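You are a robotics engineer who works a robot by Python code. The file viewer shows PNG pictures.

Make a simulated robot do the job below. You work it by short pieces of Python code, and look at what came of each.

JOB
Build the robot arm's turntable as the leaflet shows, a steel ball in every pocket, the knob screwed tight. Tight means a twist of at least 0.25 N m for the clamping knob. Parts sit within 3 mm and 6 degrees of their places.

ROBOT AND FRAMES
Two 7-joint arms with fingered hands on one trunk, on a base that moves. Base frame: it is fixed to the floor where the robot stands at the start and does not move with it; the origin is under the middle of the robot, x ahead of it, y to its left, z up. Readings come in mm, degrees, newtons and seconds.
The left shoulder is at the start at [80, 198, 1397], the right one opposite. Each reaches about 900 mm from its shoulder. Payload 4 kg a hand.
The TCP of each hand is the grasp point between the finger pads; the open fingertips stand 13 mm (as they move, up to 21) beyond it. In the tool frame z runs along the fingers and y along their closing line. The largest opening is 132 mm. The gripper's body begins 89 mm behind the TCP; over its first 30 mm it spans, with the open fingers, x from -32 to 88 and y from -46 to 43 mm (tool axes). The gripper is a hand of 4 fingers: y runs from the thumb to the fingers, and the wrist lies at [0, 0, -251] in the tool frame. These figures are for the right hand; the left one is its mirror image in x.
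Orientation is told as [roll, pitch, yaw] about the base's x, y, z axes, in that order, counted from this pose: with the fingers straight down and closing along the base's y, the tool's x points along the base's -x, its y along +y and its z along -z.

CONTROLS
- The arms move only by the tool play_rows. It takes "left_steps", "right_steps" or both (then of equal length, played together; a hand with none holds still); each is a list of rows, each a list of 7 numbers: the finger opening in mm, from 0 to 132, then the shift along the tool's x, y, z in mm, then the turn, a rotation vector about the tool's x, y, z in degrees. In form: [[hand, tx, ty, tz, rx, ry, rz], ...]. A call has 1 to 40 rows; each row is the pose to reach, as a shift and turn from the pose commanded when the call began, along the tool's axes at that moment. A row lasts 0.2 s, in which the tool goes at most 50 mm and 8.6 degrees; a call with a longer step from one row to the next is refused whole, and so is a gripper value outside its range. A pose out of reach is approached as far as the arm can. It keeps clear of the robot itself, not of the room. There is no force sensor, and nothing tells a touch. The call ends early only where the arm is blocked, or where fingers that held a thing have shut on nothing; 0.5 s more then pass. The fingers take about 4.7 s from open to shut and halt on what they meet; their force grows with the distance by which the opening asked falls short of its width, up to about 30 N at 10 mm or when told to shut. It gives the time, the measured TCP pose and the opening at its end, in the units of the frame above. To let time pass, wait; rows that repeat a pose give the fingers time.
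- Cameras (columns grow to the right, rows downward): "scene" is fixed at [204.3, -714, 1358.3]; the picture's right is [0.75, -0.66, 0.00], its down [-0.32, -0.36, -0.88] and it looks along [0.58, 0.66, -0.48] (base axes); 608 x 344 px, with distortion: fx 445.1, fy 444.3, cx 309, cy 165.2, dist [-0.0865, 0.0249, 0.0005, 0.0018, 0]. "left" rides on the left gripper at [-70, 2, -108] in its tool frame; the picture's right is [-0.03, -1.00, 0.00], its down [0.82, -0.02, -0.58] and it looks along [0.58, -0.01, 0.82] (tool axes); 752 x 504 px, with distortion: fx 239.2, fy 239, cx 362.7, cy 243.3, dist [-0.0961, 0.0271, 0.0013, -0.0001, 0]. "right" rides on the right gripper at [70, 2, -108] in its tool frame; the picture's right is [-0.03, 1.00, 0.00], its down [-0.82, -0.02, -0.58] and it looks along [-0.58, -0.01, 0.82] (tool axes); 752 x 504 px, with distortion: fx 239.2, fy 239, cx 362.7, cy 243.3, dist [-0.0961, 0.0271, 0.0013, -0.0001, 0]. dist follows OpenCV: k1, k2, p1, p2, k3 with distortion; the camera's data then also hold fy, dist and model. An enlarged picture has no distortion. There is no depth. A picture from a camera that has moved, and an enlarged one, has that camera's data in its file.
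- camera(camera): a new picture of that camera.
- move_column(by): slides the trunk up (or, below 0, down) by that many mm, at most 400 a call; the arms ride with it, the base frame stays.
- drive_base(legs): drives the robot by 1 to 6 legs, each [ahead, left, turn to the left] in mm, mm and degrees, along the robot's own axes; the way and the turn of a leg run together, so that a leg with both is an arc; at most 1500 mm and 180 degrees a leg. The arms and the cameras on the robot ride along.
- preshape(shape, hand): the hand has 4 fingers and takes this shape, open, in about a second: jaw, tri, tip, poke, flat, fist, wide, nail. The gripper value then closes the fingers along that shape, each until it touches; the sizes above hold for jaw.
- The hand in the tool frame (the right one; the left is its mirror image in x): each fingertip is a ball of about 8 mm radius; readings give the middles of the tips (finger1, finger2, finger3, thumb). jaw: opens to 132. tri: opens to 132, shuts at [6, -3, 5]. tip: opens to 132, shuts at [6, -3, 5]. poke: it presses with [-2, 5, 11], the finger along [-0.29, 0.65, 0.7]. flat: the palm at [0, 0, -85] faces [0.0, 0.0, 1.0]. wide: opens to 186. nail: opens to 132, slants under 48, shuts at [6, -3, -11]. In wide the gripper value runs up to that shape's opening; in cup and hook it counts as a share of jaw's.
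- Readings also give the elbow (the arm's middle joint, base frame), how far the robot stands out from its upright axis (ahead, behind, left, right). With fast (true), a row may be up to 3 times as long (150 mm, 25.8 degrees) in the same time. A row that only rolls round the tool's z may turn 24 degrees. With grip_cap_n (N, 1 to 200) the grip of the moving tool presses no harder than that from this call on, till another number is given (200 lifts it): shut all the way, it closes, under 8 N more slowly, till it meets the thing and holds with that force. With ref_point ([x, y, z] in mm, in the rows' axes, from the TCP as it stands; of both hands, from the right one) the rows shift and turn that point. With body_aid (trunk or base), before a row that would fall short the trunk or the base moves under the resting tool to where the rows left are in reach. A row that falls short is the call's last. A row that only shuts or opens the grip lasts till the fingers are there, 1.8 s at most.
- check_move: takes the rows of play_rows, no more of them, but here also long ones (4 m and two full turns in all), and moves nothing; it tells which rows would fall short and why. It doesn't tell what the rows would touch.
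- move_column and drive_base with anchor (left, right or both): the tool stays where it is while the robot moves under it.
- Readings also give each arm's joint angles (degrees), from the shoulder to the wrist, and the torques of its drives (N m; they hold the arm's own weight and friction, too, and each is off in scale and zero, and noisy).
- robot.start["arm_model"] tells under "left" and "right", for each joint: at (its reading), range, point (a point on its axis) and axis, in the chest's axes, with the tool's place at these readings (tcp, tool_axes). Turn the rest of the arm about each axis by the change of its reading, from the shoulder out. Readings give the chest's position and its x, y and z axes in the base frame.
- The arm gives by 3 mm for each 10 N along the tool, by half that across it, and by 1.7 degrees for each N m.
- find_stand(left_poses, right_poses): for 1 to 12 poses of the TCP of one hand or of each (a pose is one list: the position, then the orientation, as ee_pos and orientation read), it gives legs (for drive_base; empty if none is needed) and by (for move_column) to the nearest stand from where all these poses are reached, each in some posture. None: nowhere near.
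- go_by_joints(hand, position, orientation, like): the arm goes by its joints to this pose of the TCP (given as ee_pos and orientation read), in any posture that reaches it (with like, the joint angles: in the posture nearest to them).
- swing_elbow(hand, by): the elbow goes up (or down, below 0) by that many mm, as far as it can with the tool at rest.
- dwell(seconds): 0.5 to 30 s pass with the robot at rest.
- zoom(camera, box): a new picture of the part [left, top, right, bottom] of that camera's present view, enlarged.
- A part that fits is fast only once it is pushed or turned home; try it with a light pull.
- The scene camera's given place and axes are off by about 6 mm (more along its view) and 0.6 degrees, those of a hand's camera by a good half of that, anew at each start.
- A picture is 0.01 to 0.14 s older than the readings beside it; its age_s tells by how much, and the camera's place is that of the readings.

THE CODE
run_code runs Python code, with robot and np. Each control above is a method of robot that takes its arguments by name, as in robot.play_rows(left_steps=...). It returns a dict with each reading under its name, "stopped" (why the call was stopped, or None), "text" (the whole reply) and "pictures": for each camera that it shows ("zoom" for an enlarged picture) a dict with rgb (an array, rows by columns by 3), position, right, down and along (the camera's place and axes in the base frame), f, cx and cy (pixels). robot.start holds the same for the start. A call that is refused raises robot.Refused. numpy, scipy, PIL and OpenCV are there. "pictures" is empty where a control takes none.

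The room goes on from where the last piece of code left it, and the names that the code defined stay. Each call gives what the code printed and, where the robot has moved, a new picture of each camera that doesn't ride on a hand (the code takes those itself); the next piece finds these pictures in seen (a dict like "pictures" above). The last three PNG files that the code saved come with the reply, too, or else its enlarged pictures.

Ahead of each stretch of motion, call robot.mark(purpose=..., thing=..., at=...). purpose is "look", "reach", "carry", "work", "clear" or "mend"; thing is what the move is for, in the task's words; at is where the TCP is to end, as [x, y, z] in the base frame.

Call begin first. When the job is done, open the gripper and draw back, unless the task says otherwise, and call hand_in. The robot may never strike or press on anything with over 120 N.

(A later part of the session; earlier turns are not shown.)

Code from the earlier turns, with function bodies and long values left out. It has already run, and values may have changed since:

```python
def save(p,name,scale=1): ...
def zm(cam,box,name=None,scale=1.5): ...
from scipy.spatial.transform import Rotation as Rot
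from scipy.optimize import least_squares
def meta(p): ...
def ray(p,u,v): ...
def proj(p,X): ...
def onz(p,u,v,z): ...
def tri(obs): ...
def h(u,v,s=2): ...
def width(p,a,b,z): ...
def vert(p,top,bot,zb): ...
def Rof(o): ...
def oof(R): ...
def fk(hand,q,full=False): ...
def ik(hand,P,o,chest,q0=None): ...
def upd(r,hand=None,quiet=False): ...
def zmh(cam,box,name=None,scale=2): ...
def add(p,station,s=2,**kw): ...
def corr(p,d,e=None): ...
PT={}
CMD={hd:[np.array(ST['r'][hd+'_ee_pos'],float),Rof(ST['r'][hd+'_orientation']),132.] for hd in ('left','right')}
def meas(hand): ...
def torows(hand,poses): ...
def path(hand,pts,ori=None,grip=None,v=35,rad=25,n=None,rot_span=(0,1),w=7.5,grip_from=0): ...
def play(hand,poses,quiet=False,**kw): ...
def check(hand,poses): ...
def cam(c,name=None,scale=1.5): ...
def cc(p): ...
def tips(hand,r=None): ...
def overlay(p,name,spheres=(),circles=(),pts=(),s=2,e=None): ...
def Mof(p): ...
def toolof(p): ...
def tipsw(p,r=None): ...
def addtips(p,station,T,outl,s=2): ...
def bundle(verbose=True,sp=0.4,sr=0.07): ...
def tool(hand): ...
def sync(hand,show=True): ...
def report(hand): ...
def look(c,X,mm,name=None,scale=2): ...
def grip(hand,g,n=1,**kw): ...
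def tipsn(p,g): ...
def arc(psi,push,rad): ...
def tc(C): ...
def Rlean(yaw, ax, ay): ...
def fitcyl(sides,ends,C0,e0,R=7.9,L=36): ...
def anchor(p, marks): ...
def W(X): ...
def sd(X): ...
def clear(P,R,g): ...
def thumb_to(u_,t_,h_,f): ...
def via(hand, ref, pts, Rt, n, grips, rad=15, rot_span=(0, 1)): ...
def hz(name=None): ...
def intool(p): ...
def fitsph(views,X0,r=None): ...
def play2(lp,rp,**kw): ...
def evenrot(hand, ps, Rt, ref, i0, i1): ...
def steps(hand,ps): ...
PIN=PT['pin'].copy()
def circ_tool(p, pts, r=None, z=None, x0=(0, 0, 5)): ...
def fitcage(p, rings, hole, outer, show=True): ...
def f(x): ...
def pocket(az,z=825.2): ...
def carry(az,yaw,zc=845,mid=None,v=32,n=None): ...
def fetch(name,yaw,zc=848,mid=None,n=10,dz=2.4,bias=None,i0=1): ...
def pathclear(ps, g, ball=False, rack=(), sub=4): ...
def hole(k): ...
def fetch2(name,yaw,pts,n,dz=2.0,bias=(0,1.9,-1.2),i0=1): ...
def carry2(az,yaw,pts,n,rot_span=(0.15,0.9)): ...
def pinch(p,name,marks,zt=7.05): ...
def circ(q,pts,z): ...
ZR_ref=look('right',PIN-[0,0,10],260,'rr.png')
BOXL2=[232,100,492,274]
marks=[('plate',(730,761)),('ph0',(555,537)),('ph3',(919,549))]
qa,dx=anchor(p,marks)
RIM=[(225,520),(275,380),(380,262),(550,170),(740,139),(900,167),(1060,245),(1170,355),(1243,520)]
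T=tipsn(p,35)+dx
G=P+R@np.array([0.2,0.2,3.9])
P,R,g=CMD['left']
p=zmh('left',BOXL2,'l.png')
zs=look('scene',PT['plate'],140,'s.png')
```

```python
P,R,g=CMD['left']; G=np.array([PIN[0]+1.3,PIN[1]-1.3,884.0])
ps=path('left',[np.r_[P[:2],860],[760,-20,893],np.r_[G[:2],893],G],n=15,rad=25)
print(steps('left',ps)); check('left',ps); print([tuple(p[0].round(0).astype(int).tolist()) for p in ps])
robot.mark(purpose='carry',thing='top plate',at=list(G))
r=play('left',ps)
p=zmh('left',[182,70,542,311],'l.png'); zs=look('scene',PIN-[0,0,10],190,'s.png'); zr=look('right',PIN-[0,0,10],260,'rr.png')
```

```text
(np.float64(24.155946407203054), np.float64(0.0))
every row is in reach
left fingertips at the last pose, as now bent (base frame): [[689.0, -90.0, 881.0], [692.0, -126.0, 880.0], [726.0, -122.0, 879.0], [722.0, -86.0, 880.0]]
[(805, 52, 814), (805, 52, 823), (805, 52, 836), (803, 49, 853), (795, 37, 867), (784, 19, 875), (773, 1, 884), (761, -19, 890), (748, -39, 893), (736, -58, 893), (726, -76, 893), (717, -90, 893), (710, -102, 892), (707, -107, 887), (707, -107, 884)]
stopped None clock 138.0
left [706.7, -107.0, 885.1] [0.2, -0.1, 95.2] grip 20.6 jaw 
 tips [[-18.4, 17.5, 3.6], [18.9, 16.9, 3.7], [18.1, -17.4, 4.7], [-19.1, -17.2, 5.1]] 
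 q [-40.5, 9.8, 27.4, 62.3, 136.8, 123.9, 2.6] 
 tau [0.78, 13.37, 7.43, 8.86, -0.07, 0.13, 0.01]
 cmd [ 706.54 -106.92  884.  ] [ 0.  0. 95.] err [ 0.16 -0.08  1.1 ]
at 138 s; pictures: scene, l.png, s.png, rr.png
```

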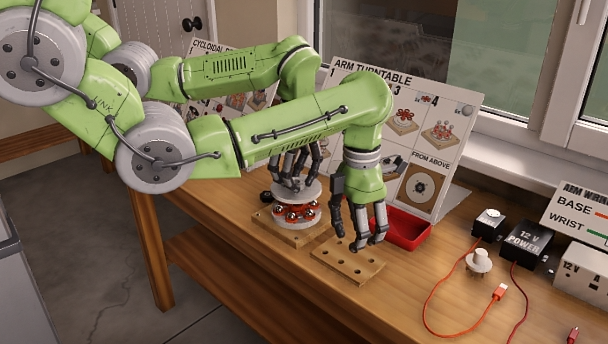

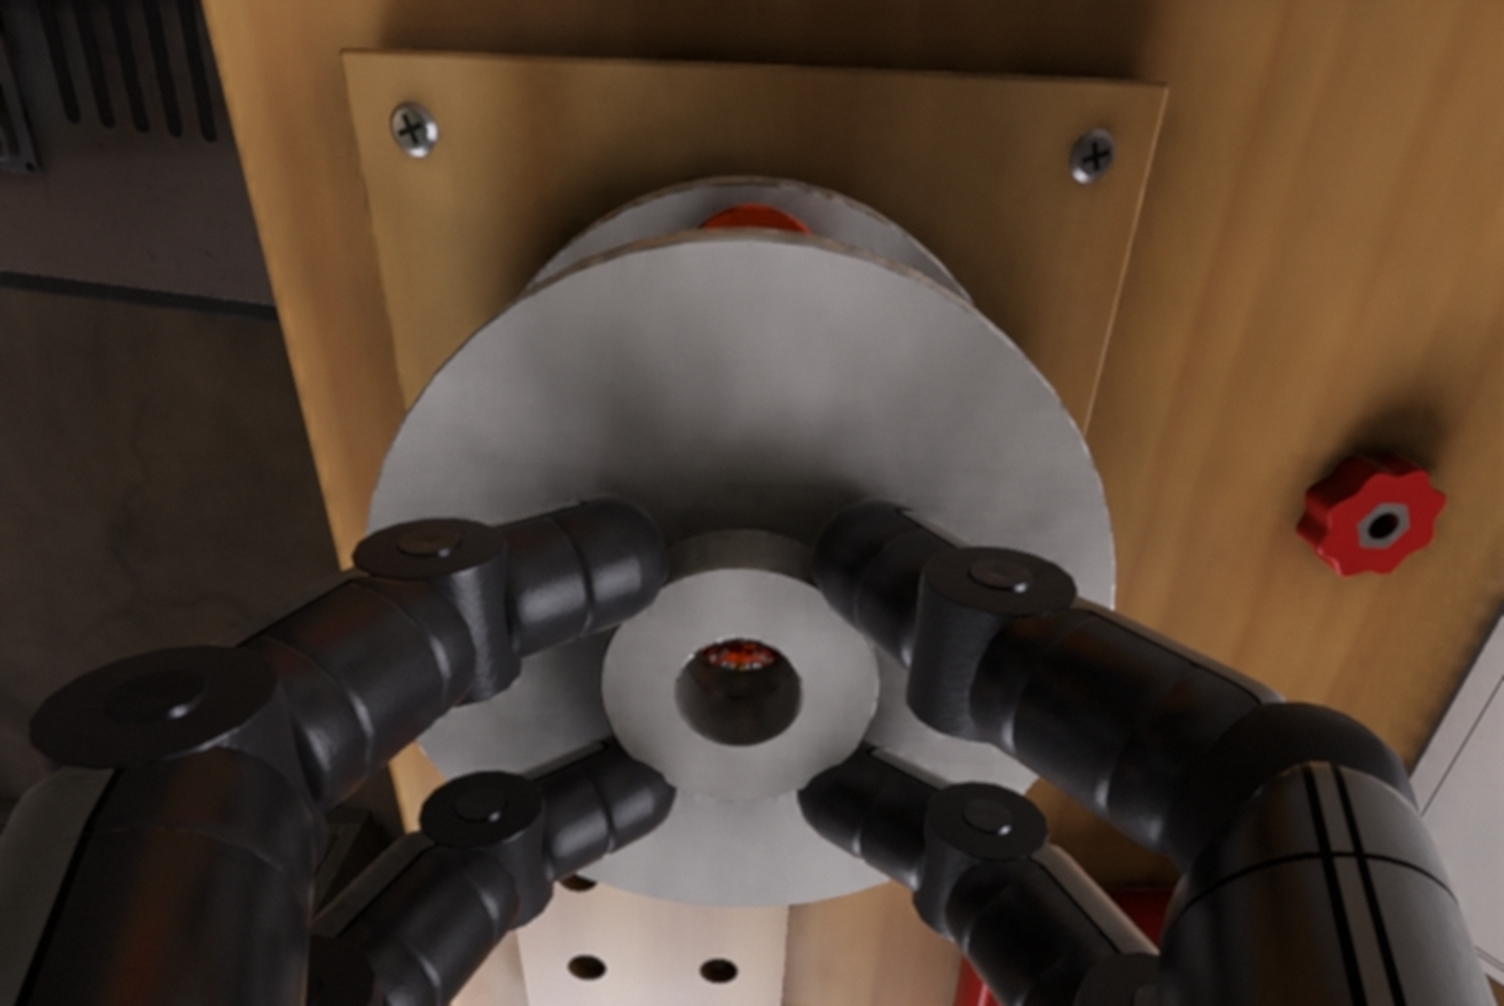

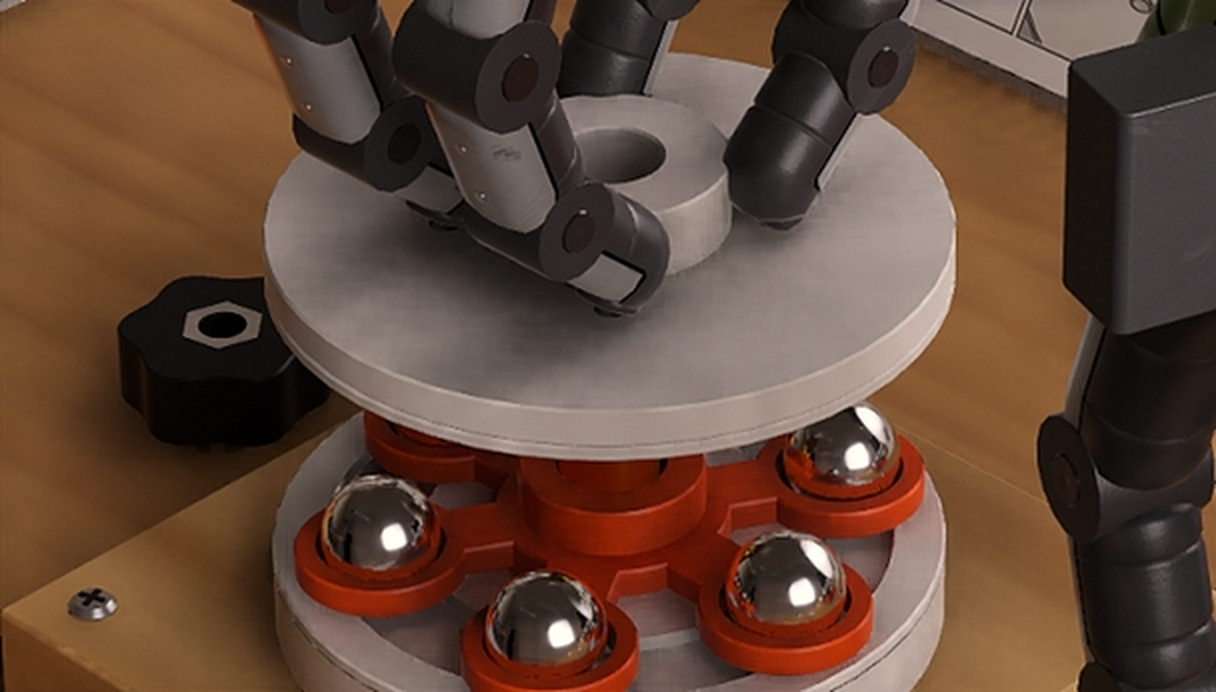

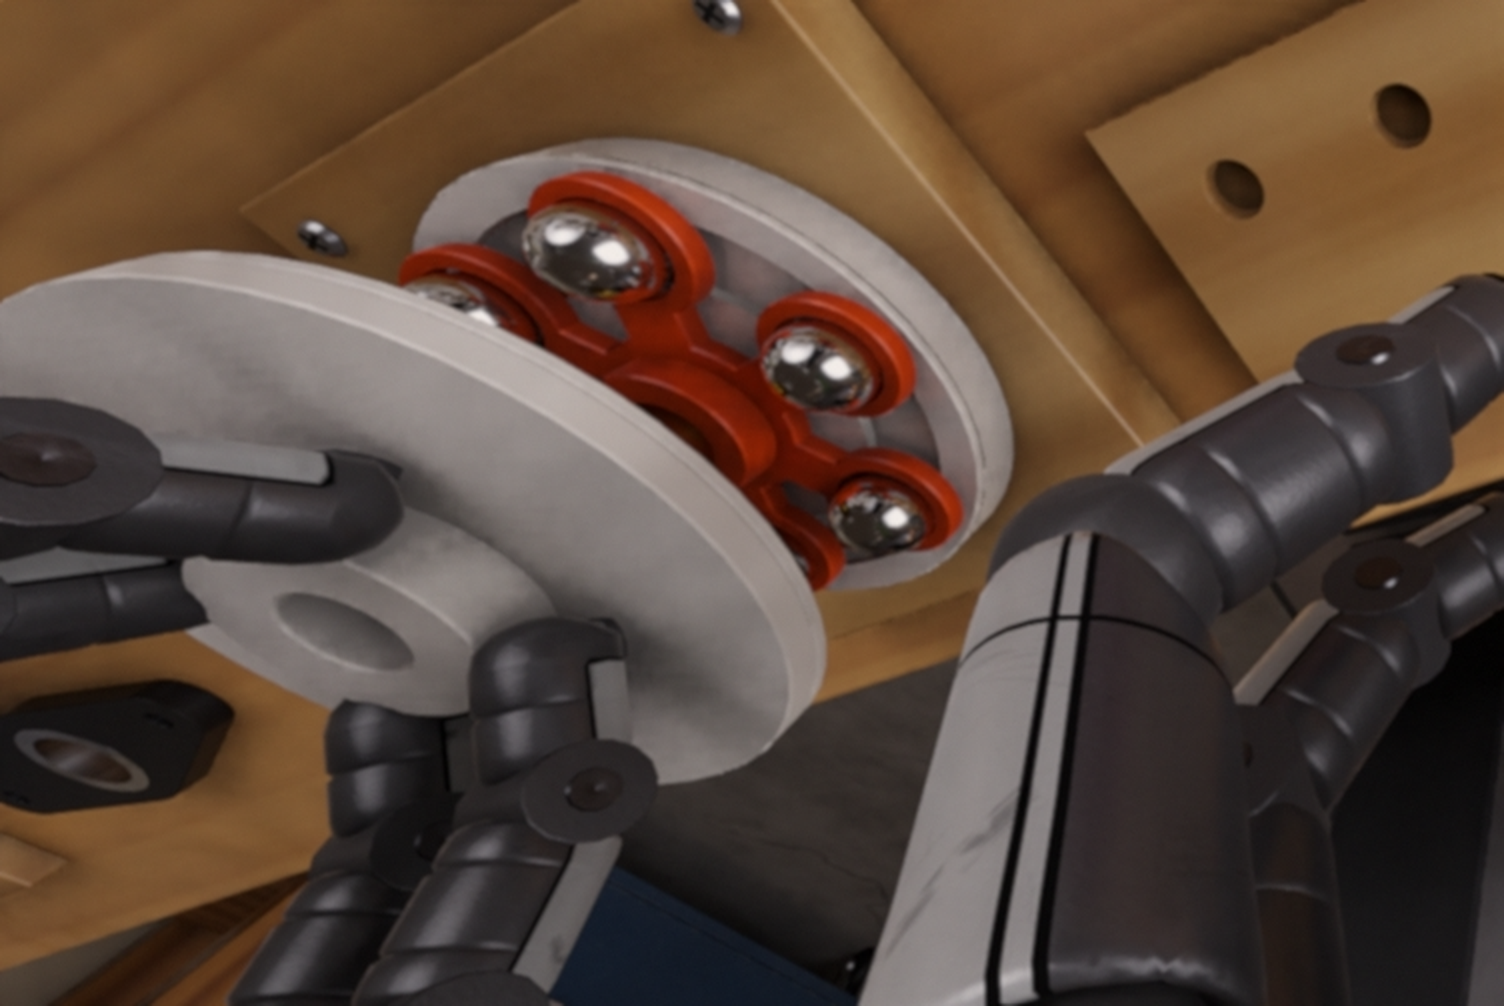

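```python
def anchor6(p,marks,sp=0.8,sr=0.3):
    q=cc(p)
    def mk(q,x):
        q2=dict(q); q2['position']=q['position']+x[:3]; M=Rot.from_rotvec(np.radians(x[3:])).as_matrix()
        for k in ('right','down','along'): q2[k]=M@q[k]
        return q2
    Xs=[PT[k] if isinstance(k,str) else np.array(k) for k,_ in marks]
    def f(x):
        q2=mk(q,x); out=[]
        for X,(_,uv) in zip(Xs,marks):
            o,d=ray(q2,*h(*uv)); out.append(np.cross(X-o,d)/0.2)
        return np.r_[np.concatenate(out),x[:3]/sp,x[3:]/sr]
    s=least_squares(f,np.zeros(6)); print('anchor6',s.x,'res',np.linalg.norm(s.fun[:-6].reshape(-1,3),axis=1)*0.2)
    return lambda pic,x=s.x: mk(cc(pic),x)
AR=anchor6(ZR_ref,[('pin',(512,533)),('pin',(512,533)),('s_fl',(318,238)),('s_fr',(713,13)),('s_nl',(795,616)),('knob',(412,460)),('rk_fl',(1085,133)),(hole('bfl'),(1235,188)),(hole('bfm'),(1402,115))])
AL=anchor6(p,[('s_nl',(411,128)),('s_fl',(1096,156)),('c_nl',(342,53)),('c_fl',(1167,86)),('red',(1383,525)),(hole('bnr'),(586,967)),(hole('bfr'),(718,970))])
obs=[(AL(p),*h(738,693)),(cc(zs),*h(610,155.5)),(AR(zr),*h(345,631))]
X,res=tri(obs); print(X,res,X-PIN)
for i in range(3): print(tri(obs[:i]+obs[i+1:])[0]-PIN)
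# plate rim in 3D
def fitcirc(views,C0,r=None):
    def f(x):
        n=np.array([x[3],x[4],1.]); n/=np.linalg.norm(n); out=[]
        for q,pts in views:
            for uv in pts:
                o,d=ray(q,*h(*uv)); Y=o+d*((x[:3]-o)@n)/(d@n); v=Y-x[:3]; u=v/np.linalg.norm(v); t=np.cross(n,u); m=np.cross(d,t); m/=np.linalg.norm(m)
                out.append((np.linalg.norm(v)-(r or x[5]))*abs(m@u))
        return out
    s=least_squares(f,np.r_[C0,0,0,r or 53.5]); return s.x,np.abs(s.fun).max()
print(fitcirc([(AL(p),[(369,520),(405,415),(480,328),(600,262),(745,240),(870,262),(980,318),(1060,405),(1112,540),(740,906),(600,884),(880,886),(425,760)]),(cc(zs),[(264,228),(290,293),(400,373),(500,400),(610,408),(740,393),(860,345),(940,268),(956,215),(925,150),(290,163),(700,57)]),(AR(zr),[(100,278),(250,288),(400,327),(560,402),(700,520),(775,630),(787,710),(700,780),(260,672)])],X-[0,0,12]))
```

```text
anchor6 [0.79 0.11 1.22 0.03 0.23 0.09] res [0.07 0.07 0.19 0.55 0.27 0.35 0.07 0.07 0.21]
anchor6 [ 6.02 19.59 -1.65 -6.32  1.68  0.94] res [1.79 0.38 1.94 0.74 2.45 4.1  3.43]
[ 707.49 -104.23  881.8 ] [2.27, 0.73, 2.34] [ 2.25  1.39 23.74]
[ 0.38 -1.21 25.35]
[ 2.22  2.03 24.28]
[ 3.8   1.7  22.61]
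(array([ 707.31, -104.48,  870.81,    0.01,    0.05,   56.63]), np.float64(4.395253708365334))
at 138 s; pictures: none, as the robot has not moved
```

```python
q=cc(p)
for k in ['bnl','bnm','bnr','bfl','bfm','bfr']: print(k,(proj(q,hole(k))+.5)*2-.5)
AL=anchor6(p,[('s_nl',(411,128)),('s_fl',(1096,156)),('c_nl',(342,53)),('c_fl',(1167,86)),('red',(1383,525)),(hole('bnm'),(586,967)),(hole('bfm'),(718,970))])
obs=[(AL(p),*h(738,693)),(cc(zs),*h(610,155.5)),(AR(zr),*h(345,631))]
X,res=tri(obs); print(X,res,X-PIN)
for i in range(3): print(tri(obs[:i]+obs[i+1:])[0]-PIN)
x,e=fitcirc([(AL(p),[(369,520),(405,415),(480,328),(600,262),(745,240),(870,262),(980,318),(1060,405),(1112,540),(740,906),(600,884),(880,886),(425,760)]),(cc(zs),[(264,228),(290,293),(400,373),(500,400),(610,408),(740,393),(860,345),(940,268),(956,215),(925,150),(290,163),(700,57)]),(AR(zr),[(100,278),(250,288),(400,327),(560,402),(700,520),(775,630),(787,710),(700,780),(260,672)])],X-[0,0,12])
print(x[:3]-PIN,np.degrees(x[3:5]),x[5],e)
```

```text
bnl [579.09 878.85]
bnm [588.96 969.59]
bnr [ 597.3 1047. ]
bfl [721.47 882.45]
bfm [720.15 972.67]
bfr [ 719.06 1049.72]
anchor6 [ 0.4   0.01 -0.15 -0.15  0.08  0.19] res [0.19 0.09 0.18 0.14 0.14 0.14 0.17]
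[ 705.69 -106.35  883.11] [0.19, 0.47, 0.46] [ 0.45 -0.73 25.05]
[ 0.38 -1.21 25.35]
[ 0.37 -0.31 25.37]
[ 0.53 -0.89 24.6 ]
[ 0.37 -0.8  13.26] [ 0.97 -0.03] 53.74070896863937 1.2973535880611853
at 138 s; pictures: none, as the robot has not moved
```

```python
P,R,g=CMD['left']; G=P+[-0.25,0.7,0]
robot.mark(purpose='carry',thing='top plate',at=list(G-[0,0,34.5]))
r=play('left',[(G-[0,0,d],R,g) for d in (2,6,10,13,15.5,18)])
p=zmh('left',BOXL2,'l.png'); zs=look('scene',PIN-[0,0,10],190,'s.png'); zr=look('right',PIN-[0,0,10],260,'rr.png')
for q in (cc(zs),AR(zr)): print((proj(q,X+[-0.25,0.7,-18])+.5)*2-.5)
```

```text
stopped None clock 139.7
left [707.3, -105.8, 865.9] [0.2, -0.1, 95.2] grip 20.6 jaw 
 tips [[-18.4, 17.5, 3.6], [18.9, 16.9, 3.7], [18.1, -17.4, 4.7], [-19.1, -17.2, 5.1]] 
 q [-40.5, 10.8, 24.7, 61.3, 139.4, 119.7, 5.1] 
 tau [0.48, 13.59, 7.17, 8.24, -0.08, -0.09, 0.14]
 cmd [ 706.29 -106.22  866.  ] [ 0.  0. 95.] err [ 1.01  0.42 -0.1 ]
[605.45 250.82]
[468.49 556.09]
at 140 s; pictures: scene, l.png, s.png, rr.png
```

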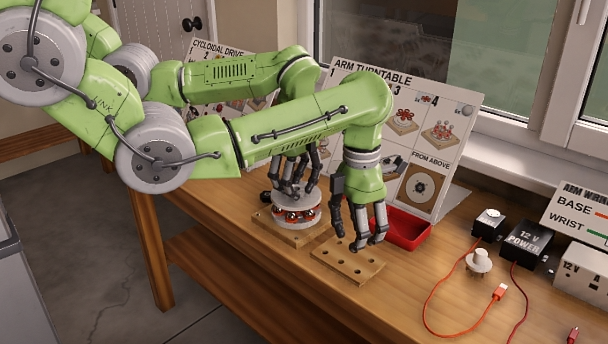

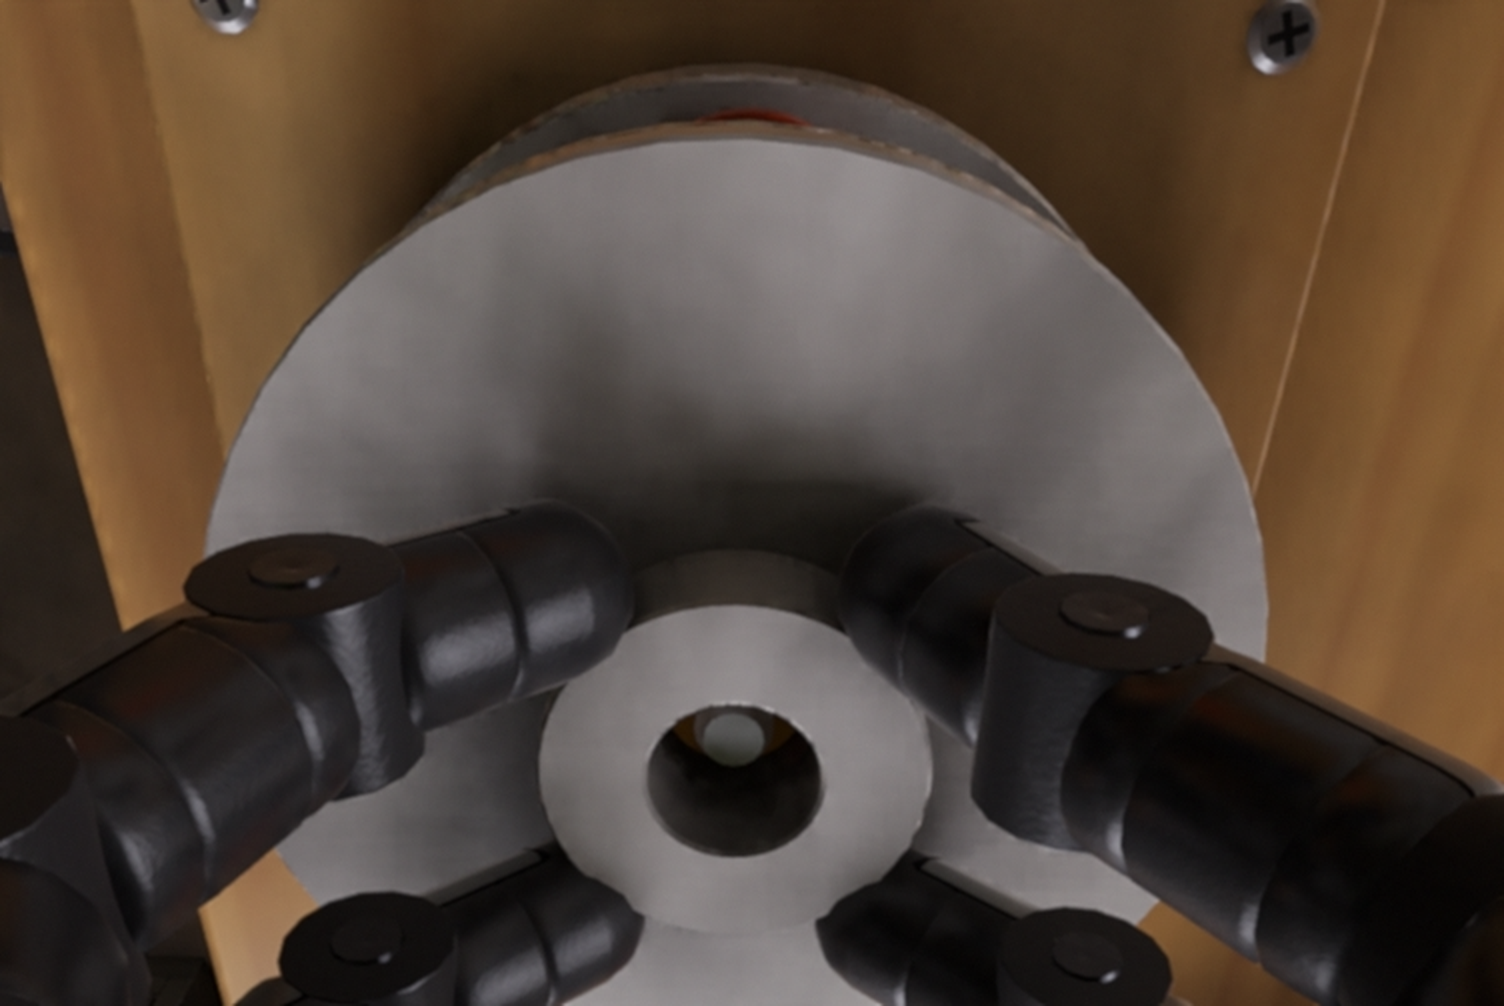

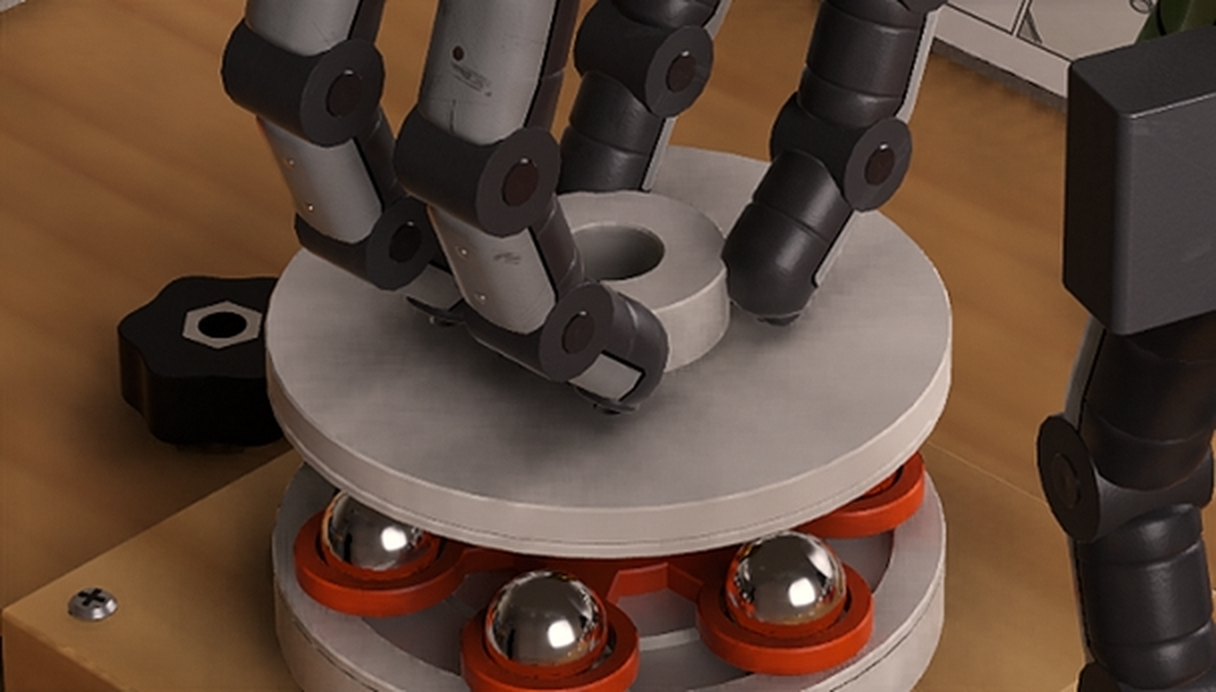

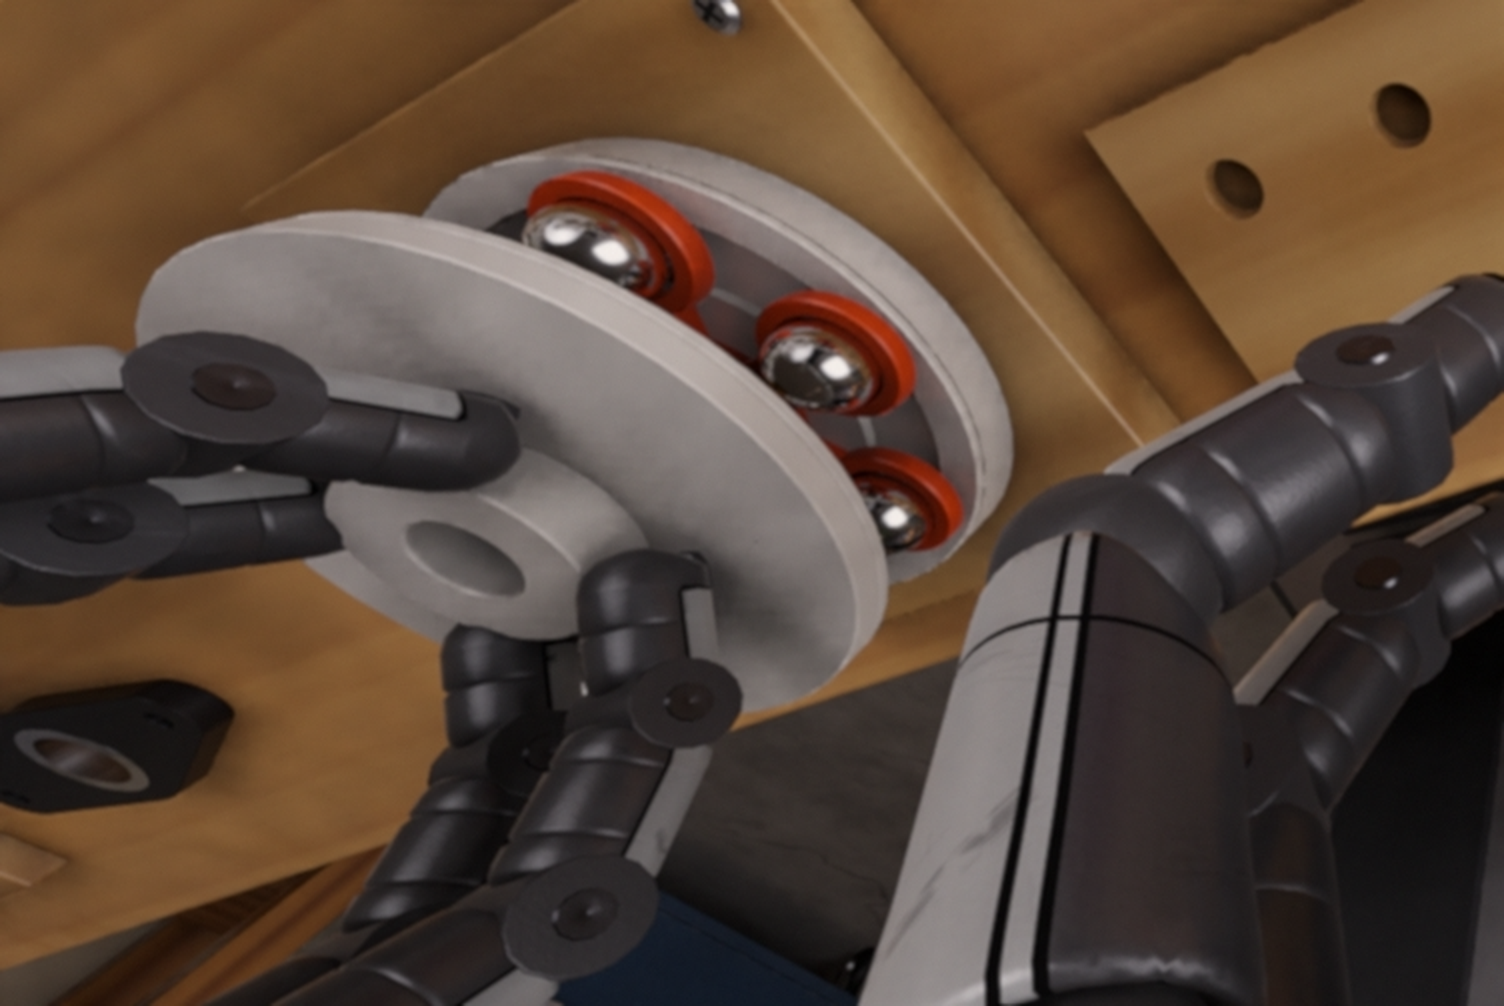

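```python
P,R,g=CMD['left']; G=P+[-0.2,0.1,0]
r=play('left',[(G-[0,0,d],R,g) for d in (3,7.5,11.5,14.3,15.8,16.5)])
p=zmh('left',BOXL2,'l.png'); zs=look('scene',PIN-[0,0,10],190,'s.png'); zr=look('right',PIN-[0,0,10],260,'rr.png')
for q in (cc(zs),AR(zr)): print((proj(q,X+[-0.25,0.7,-34.5])+.5)*2-.5)
```

```text
stopped None clock 141.1
left [706.0, -105.8, 850.1] [0.2, -0.1, 95.2] grip 20.6 jaw 
 tips [[-18.4, 17.5, 3.6], [18.9, 16.9, 3.7], [18.1, -17.4, 4.7], [-19.1, -17.2, 5.1]] 
 q [-40.5, 11.6, 22.3, 60.2, 141.5, 115.8, 7.2] 
 tau [1.02, 13.45, 7.14, 8.73, -0.08, -0.07, 0.1]
 cmd [ 706.09 -106.12  849.5 ] [ 0.  0. 95.] err [-0.09  0.32  0.6 ]
[606.8  339.88]
[561.32 499.54]
at 141 s; pictures: scene, l.png, s.png, rr.png
```

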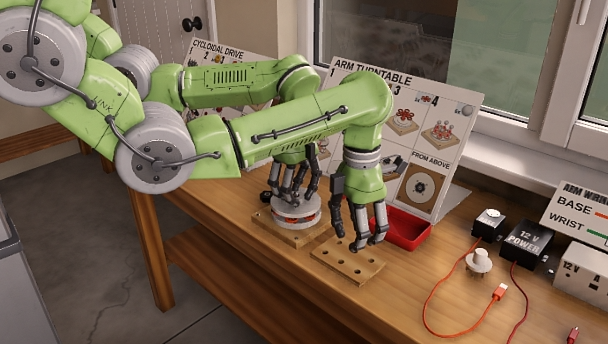

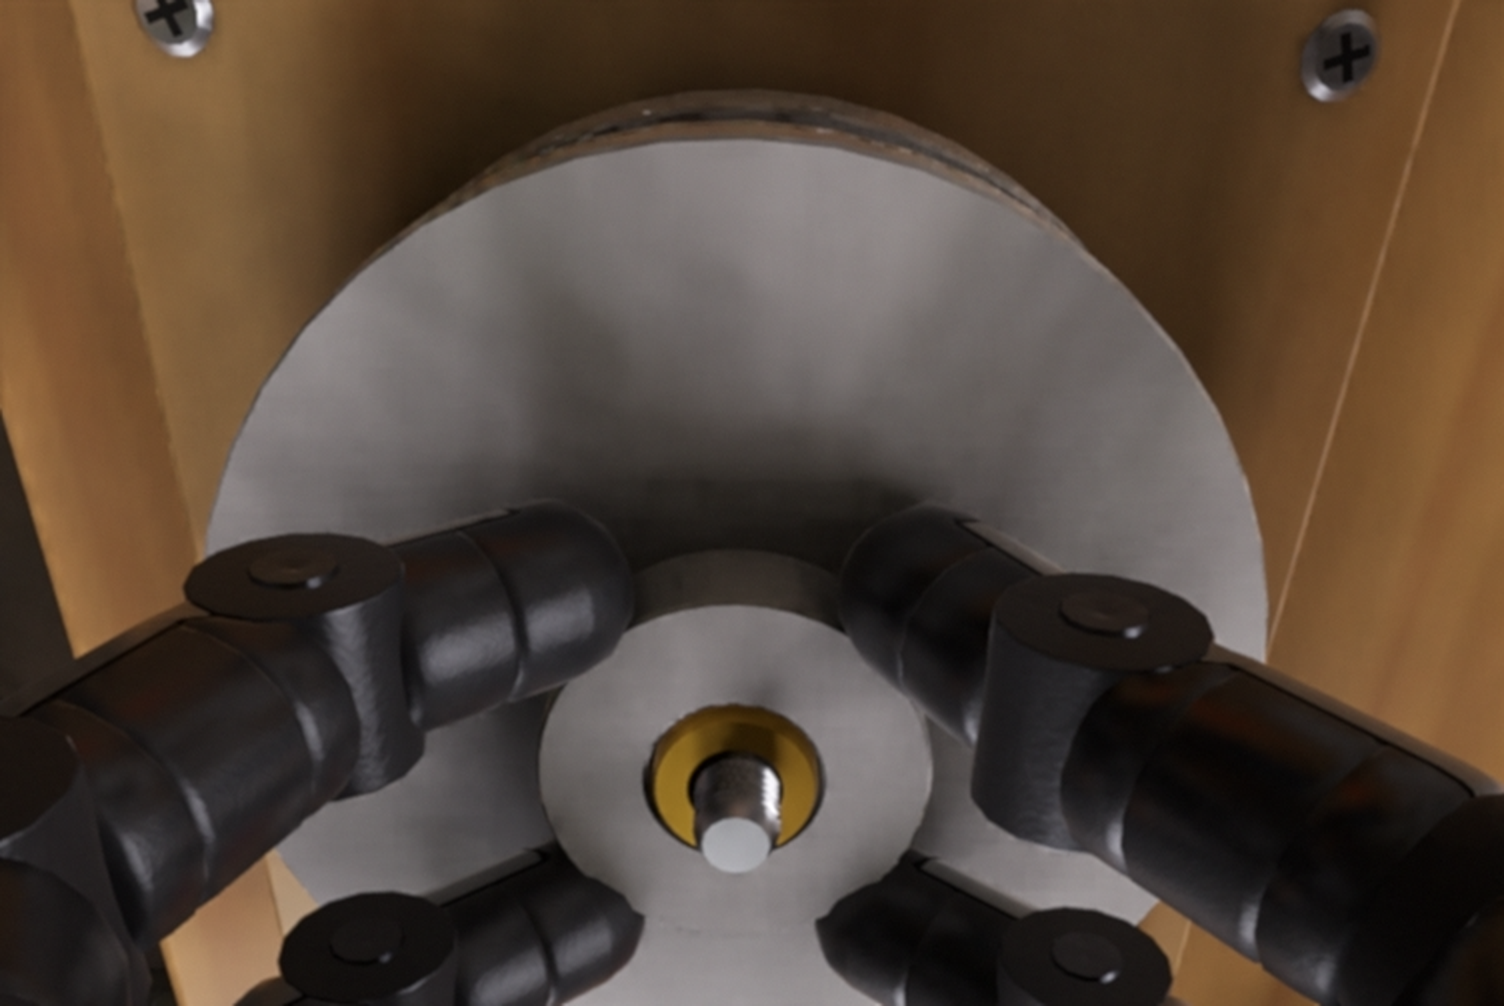

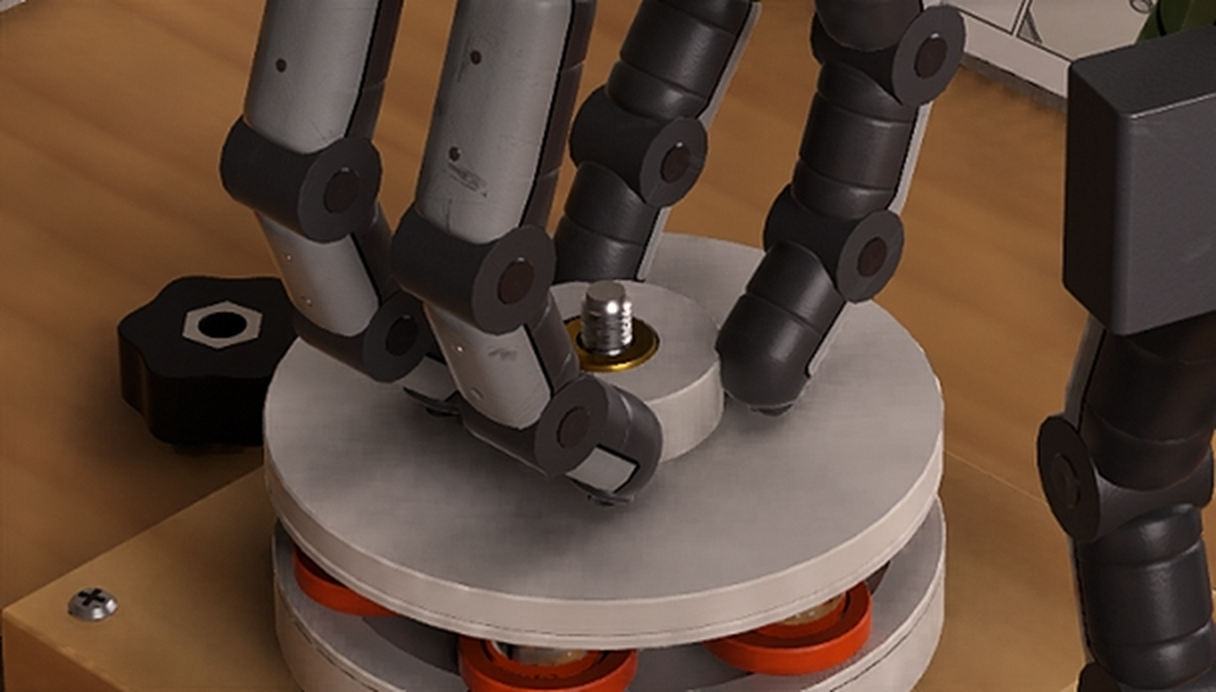

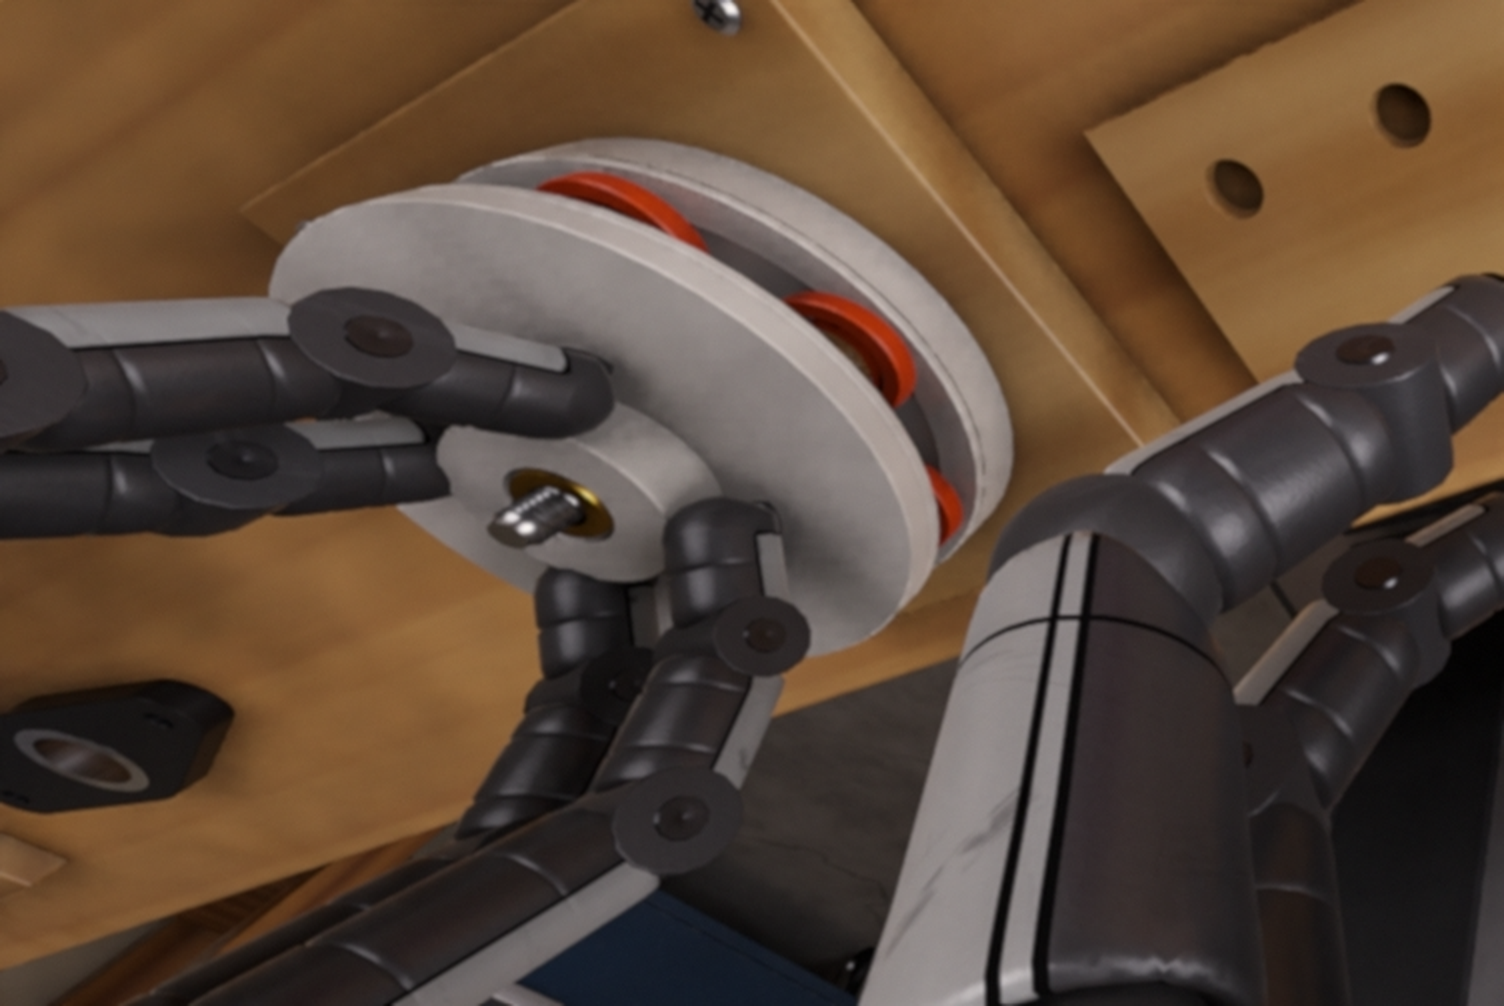

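```python
P,R,g=CMD['left']; G=P+[0.2,-0.2,-1.1]
r=play('left',[(G,R,g)],quiet=True)
p0=zmh('left',BOXL2,'l0.png')
robot.mark(purpose='clear',thing='top plate',at=list(G))
r=play('left',[(G,R,34)])
p=zmh('left',BOXL2,'l.png'); zs=look('scene',PIN-[0,0,10],190,'s.png')
```

```text
stopped None clock 143.0
left [706.7, -106.5, 848.0] [0.2, -0.1, 95.2] grip 32.7 jaw 
 tips [[-18.4, 20.9, 4.0], [18.2, 20.8, 4.0], [17.9, -21.9, 4.0], [-18.3, -23.6, 4.8]] 
 q [-40.5, 11.9, 22.1, 60.0, 141.7, 115.4, 7.4] 
 tau [1.06, 12.95, 6.52, 7.56, 0.03, 0.01, 0.11]
 cmd [ 706.29 -106.32  848.4 ] [ 0.  0. 95.] err [ 0.41 -0.18 -0.4 ]
at 144 s; pictures: scene, l0.png, l.png, s.png
```

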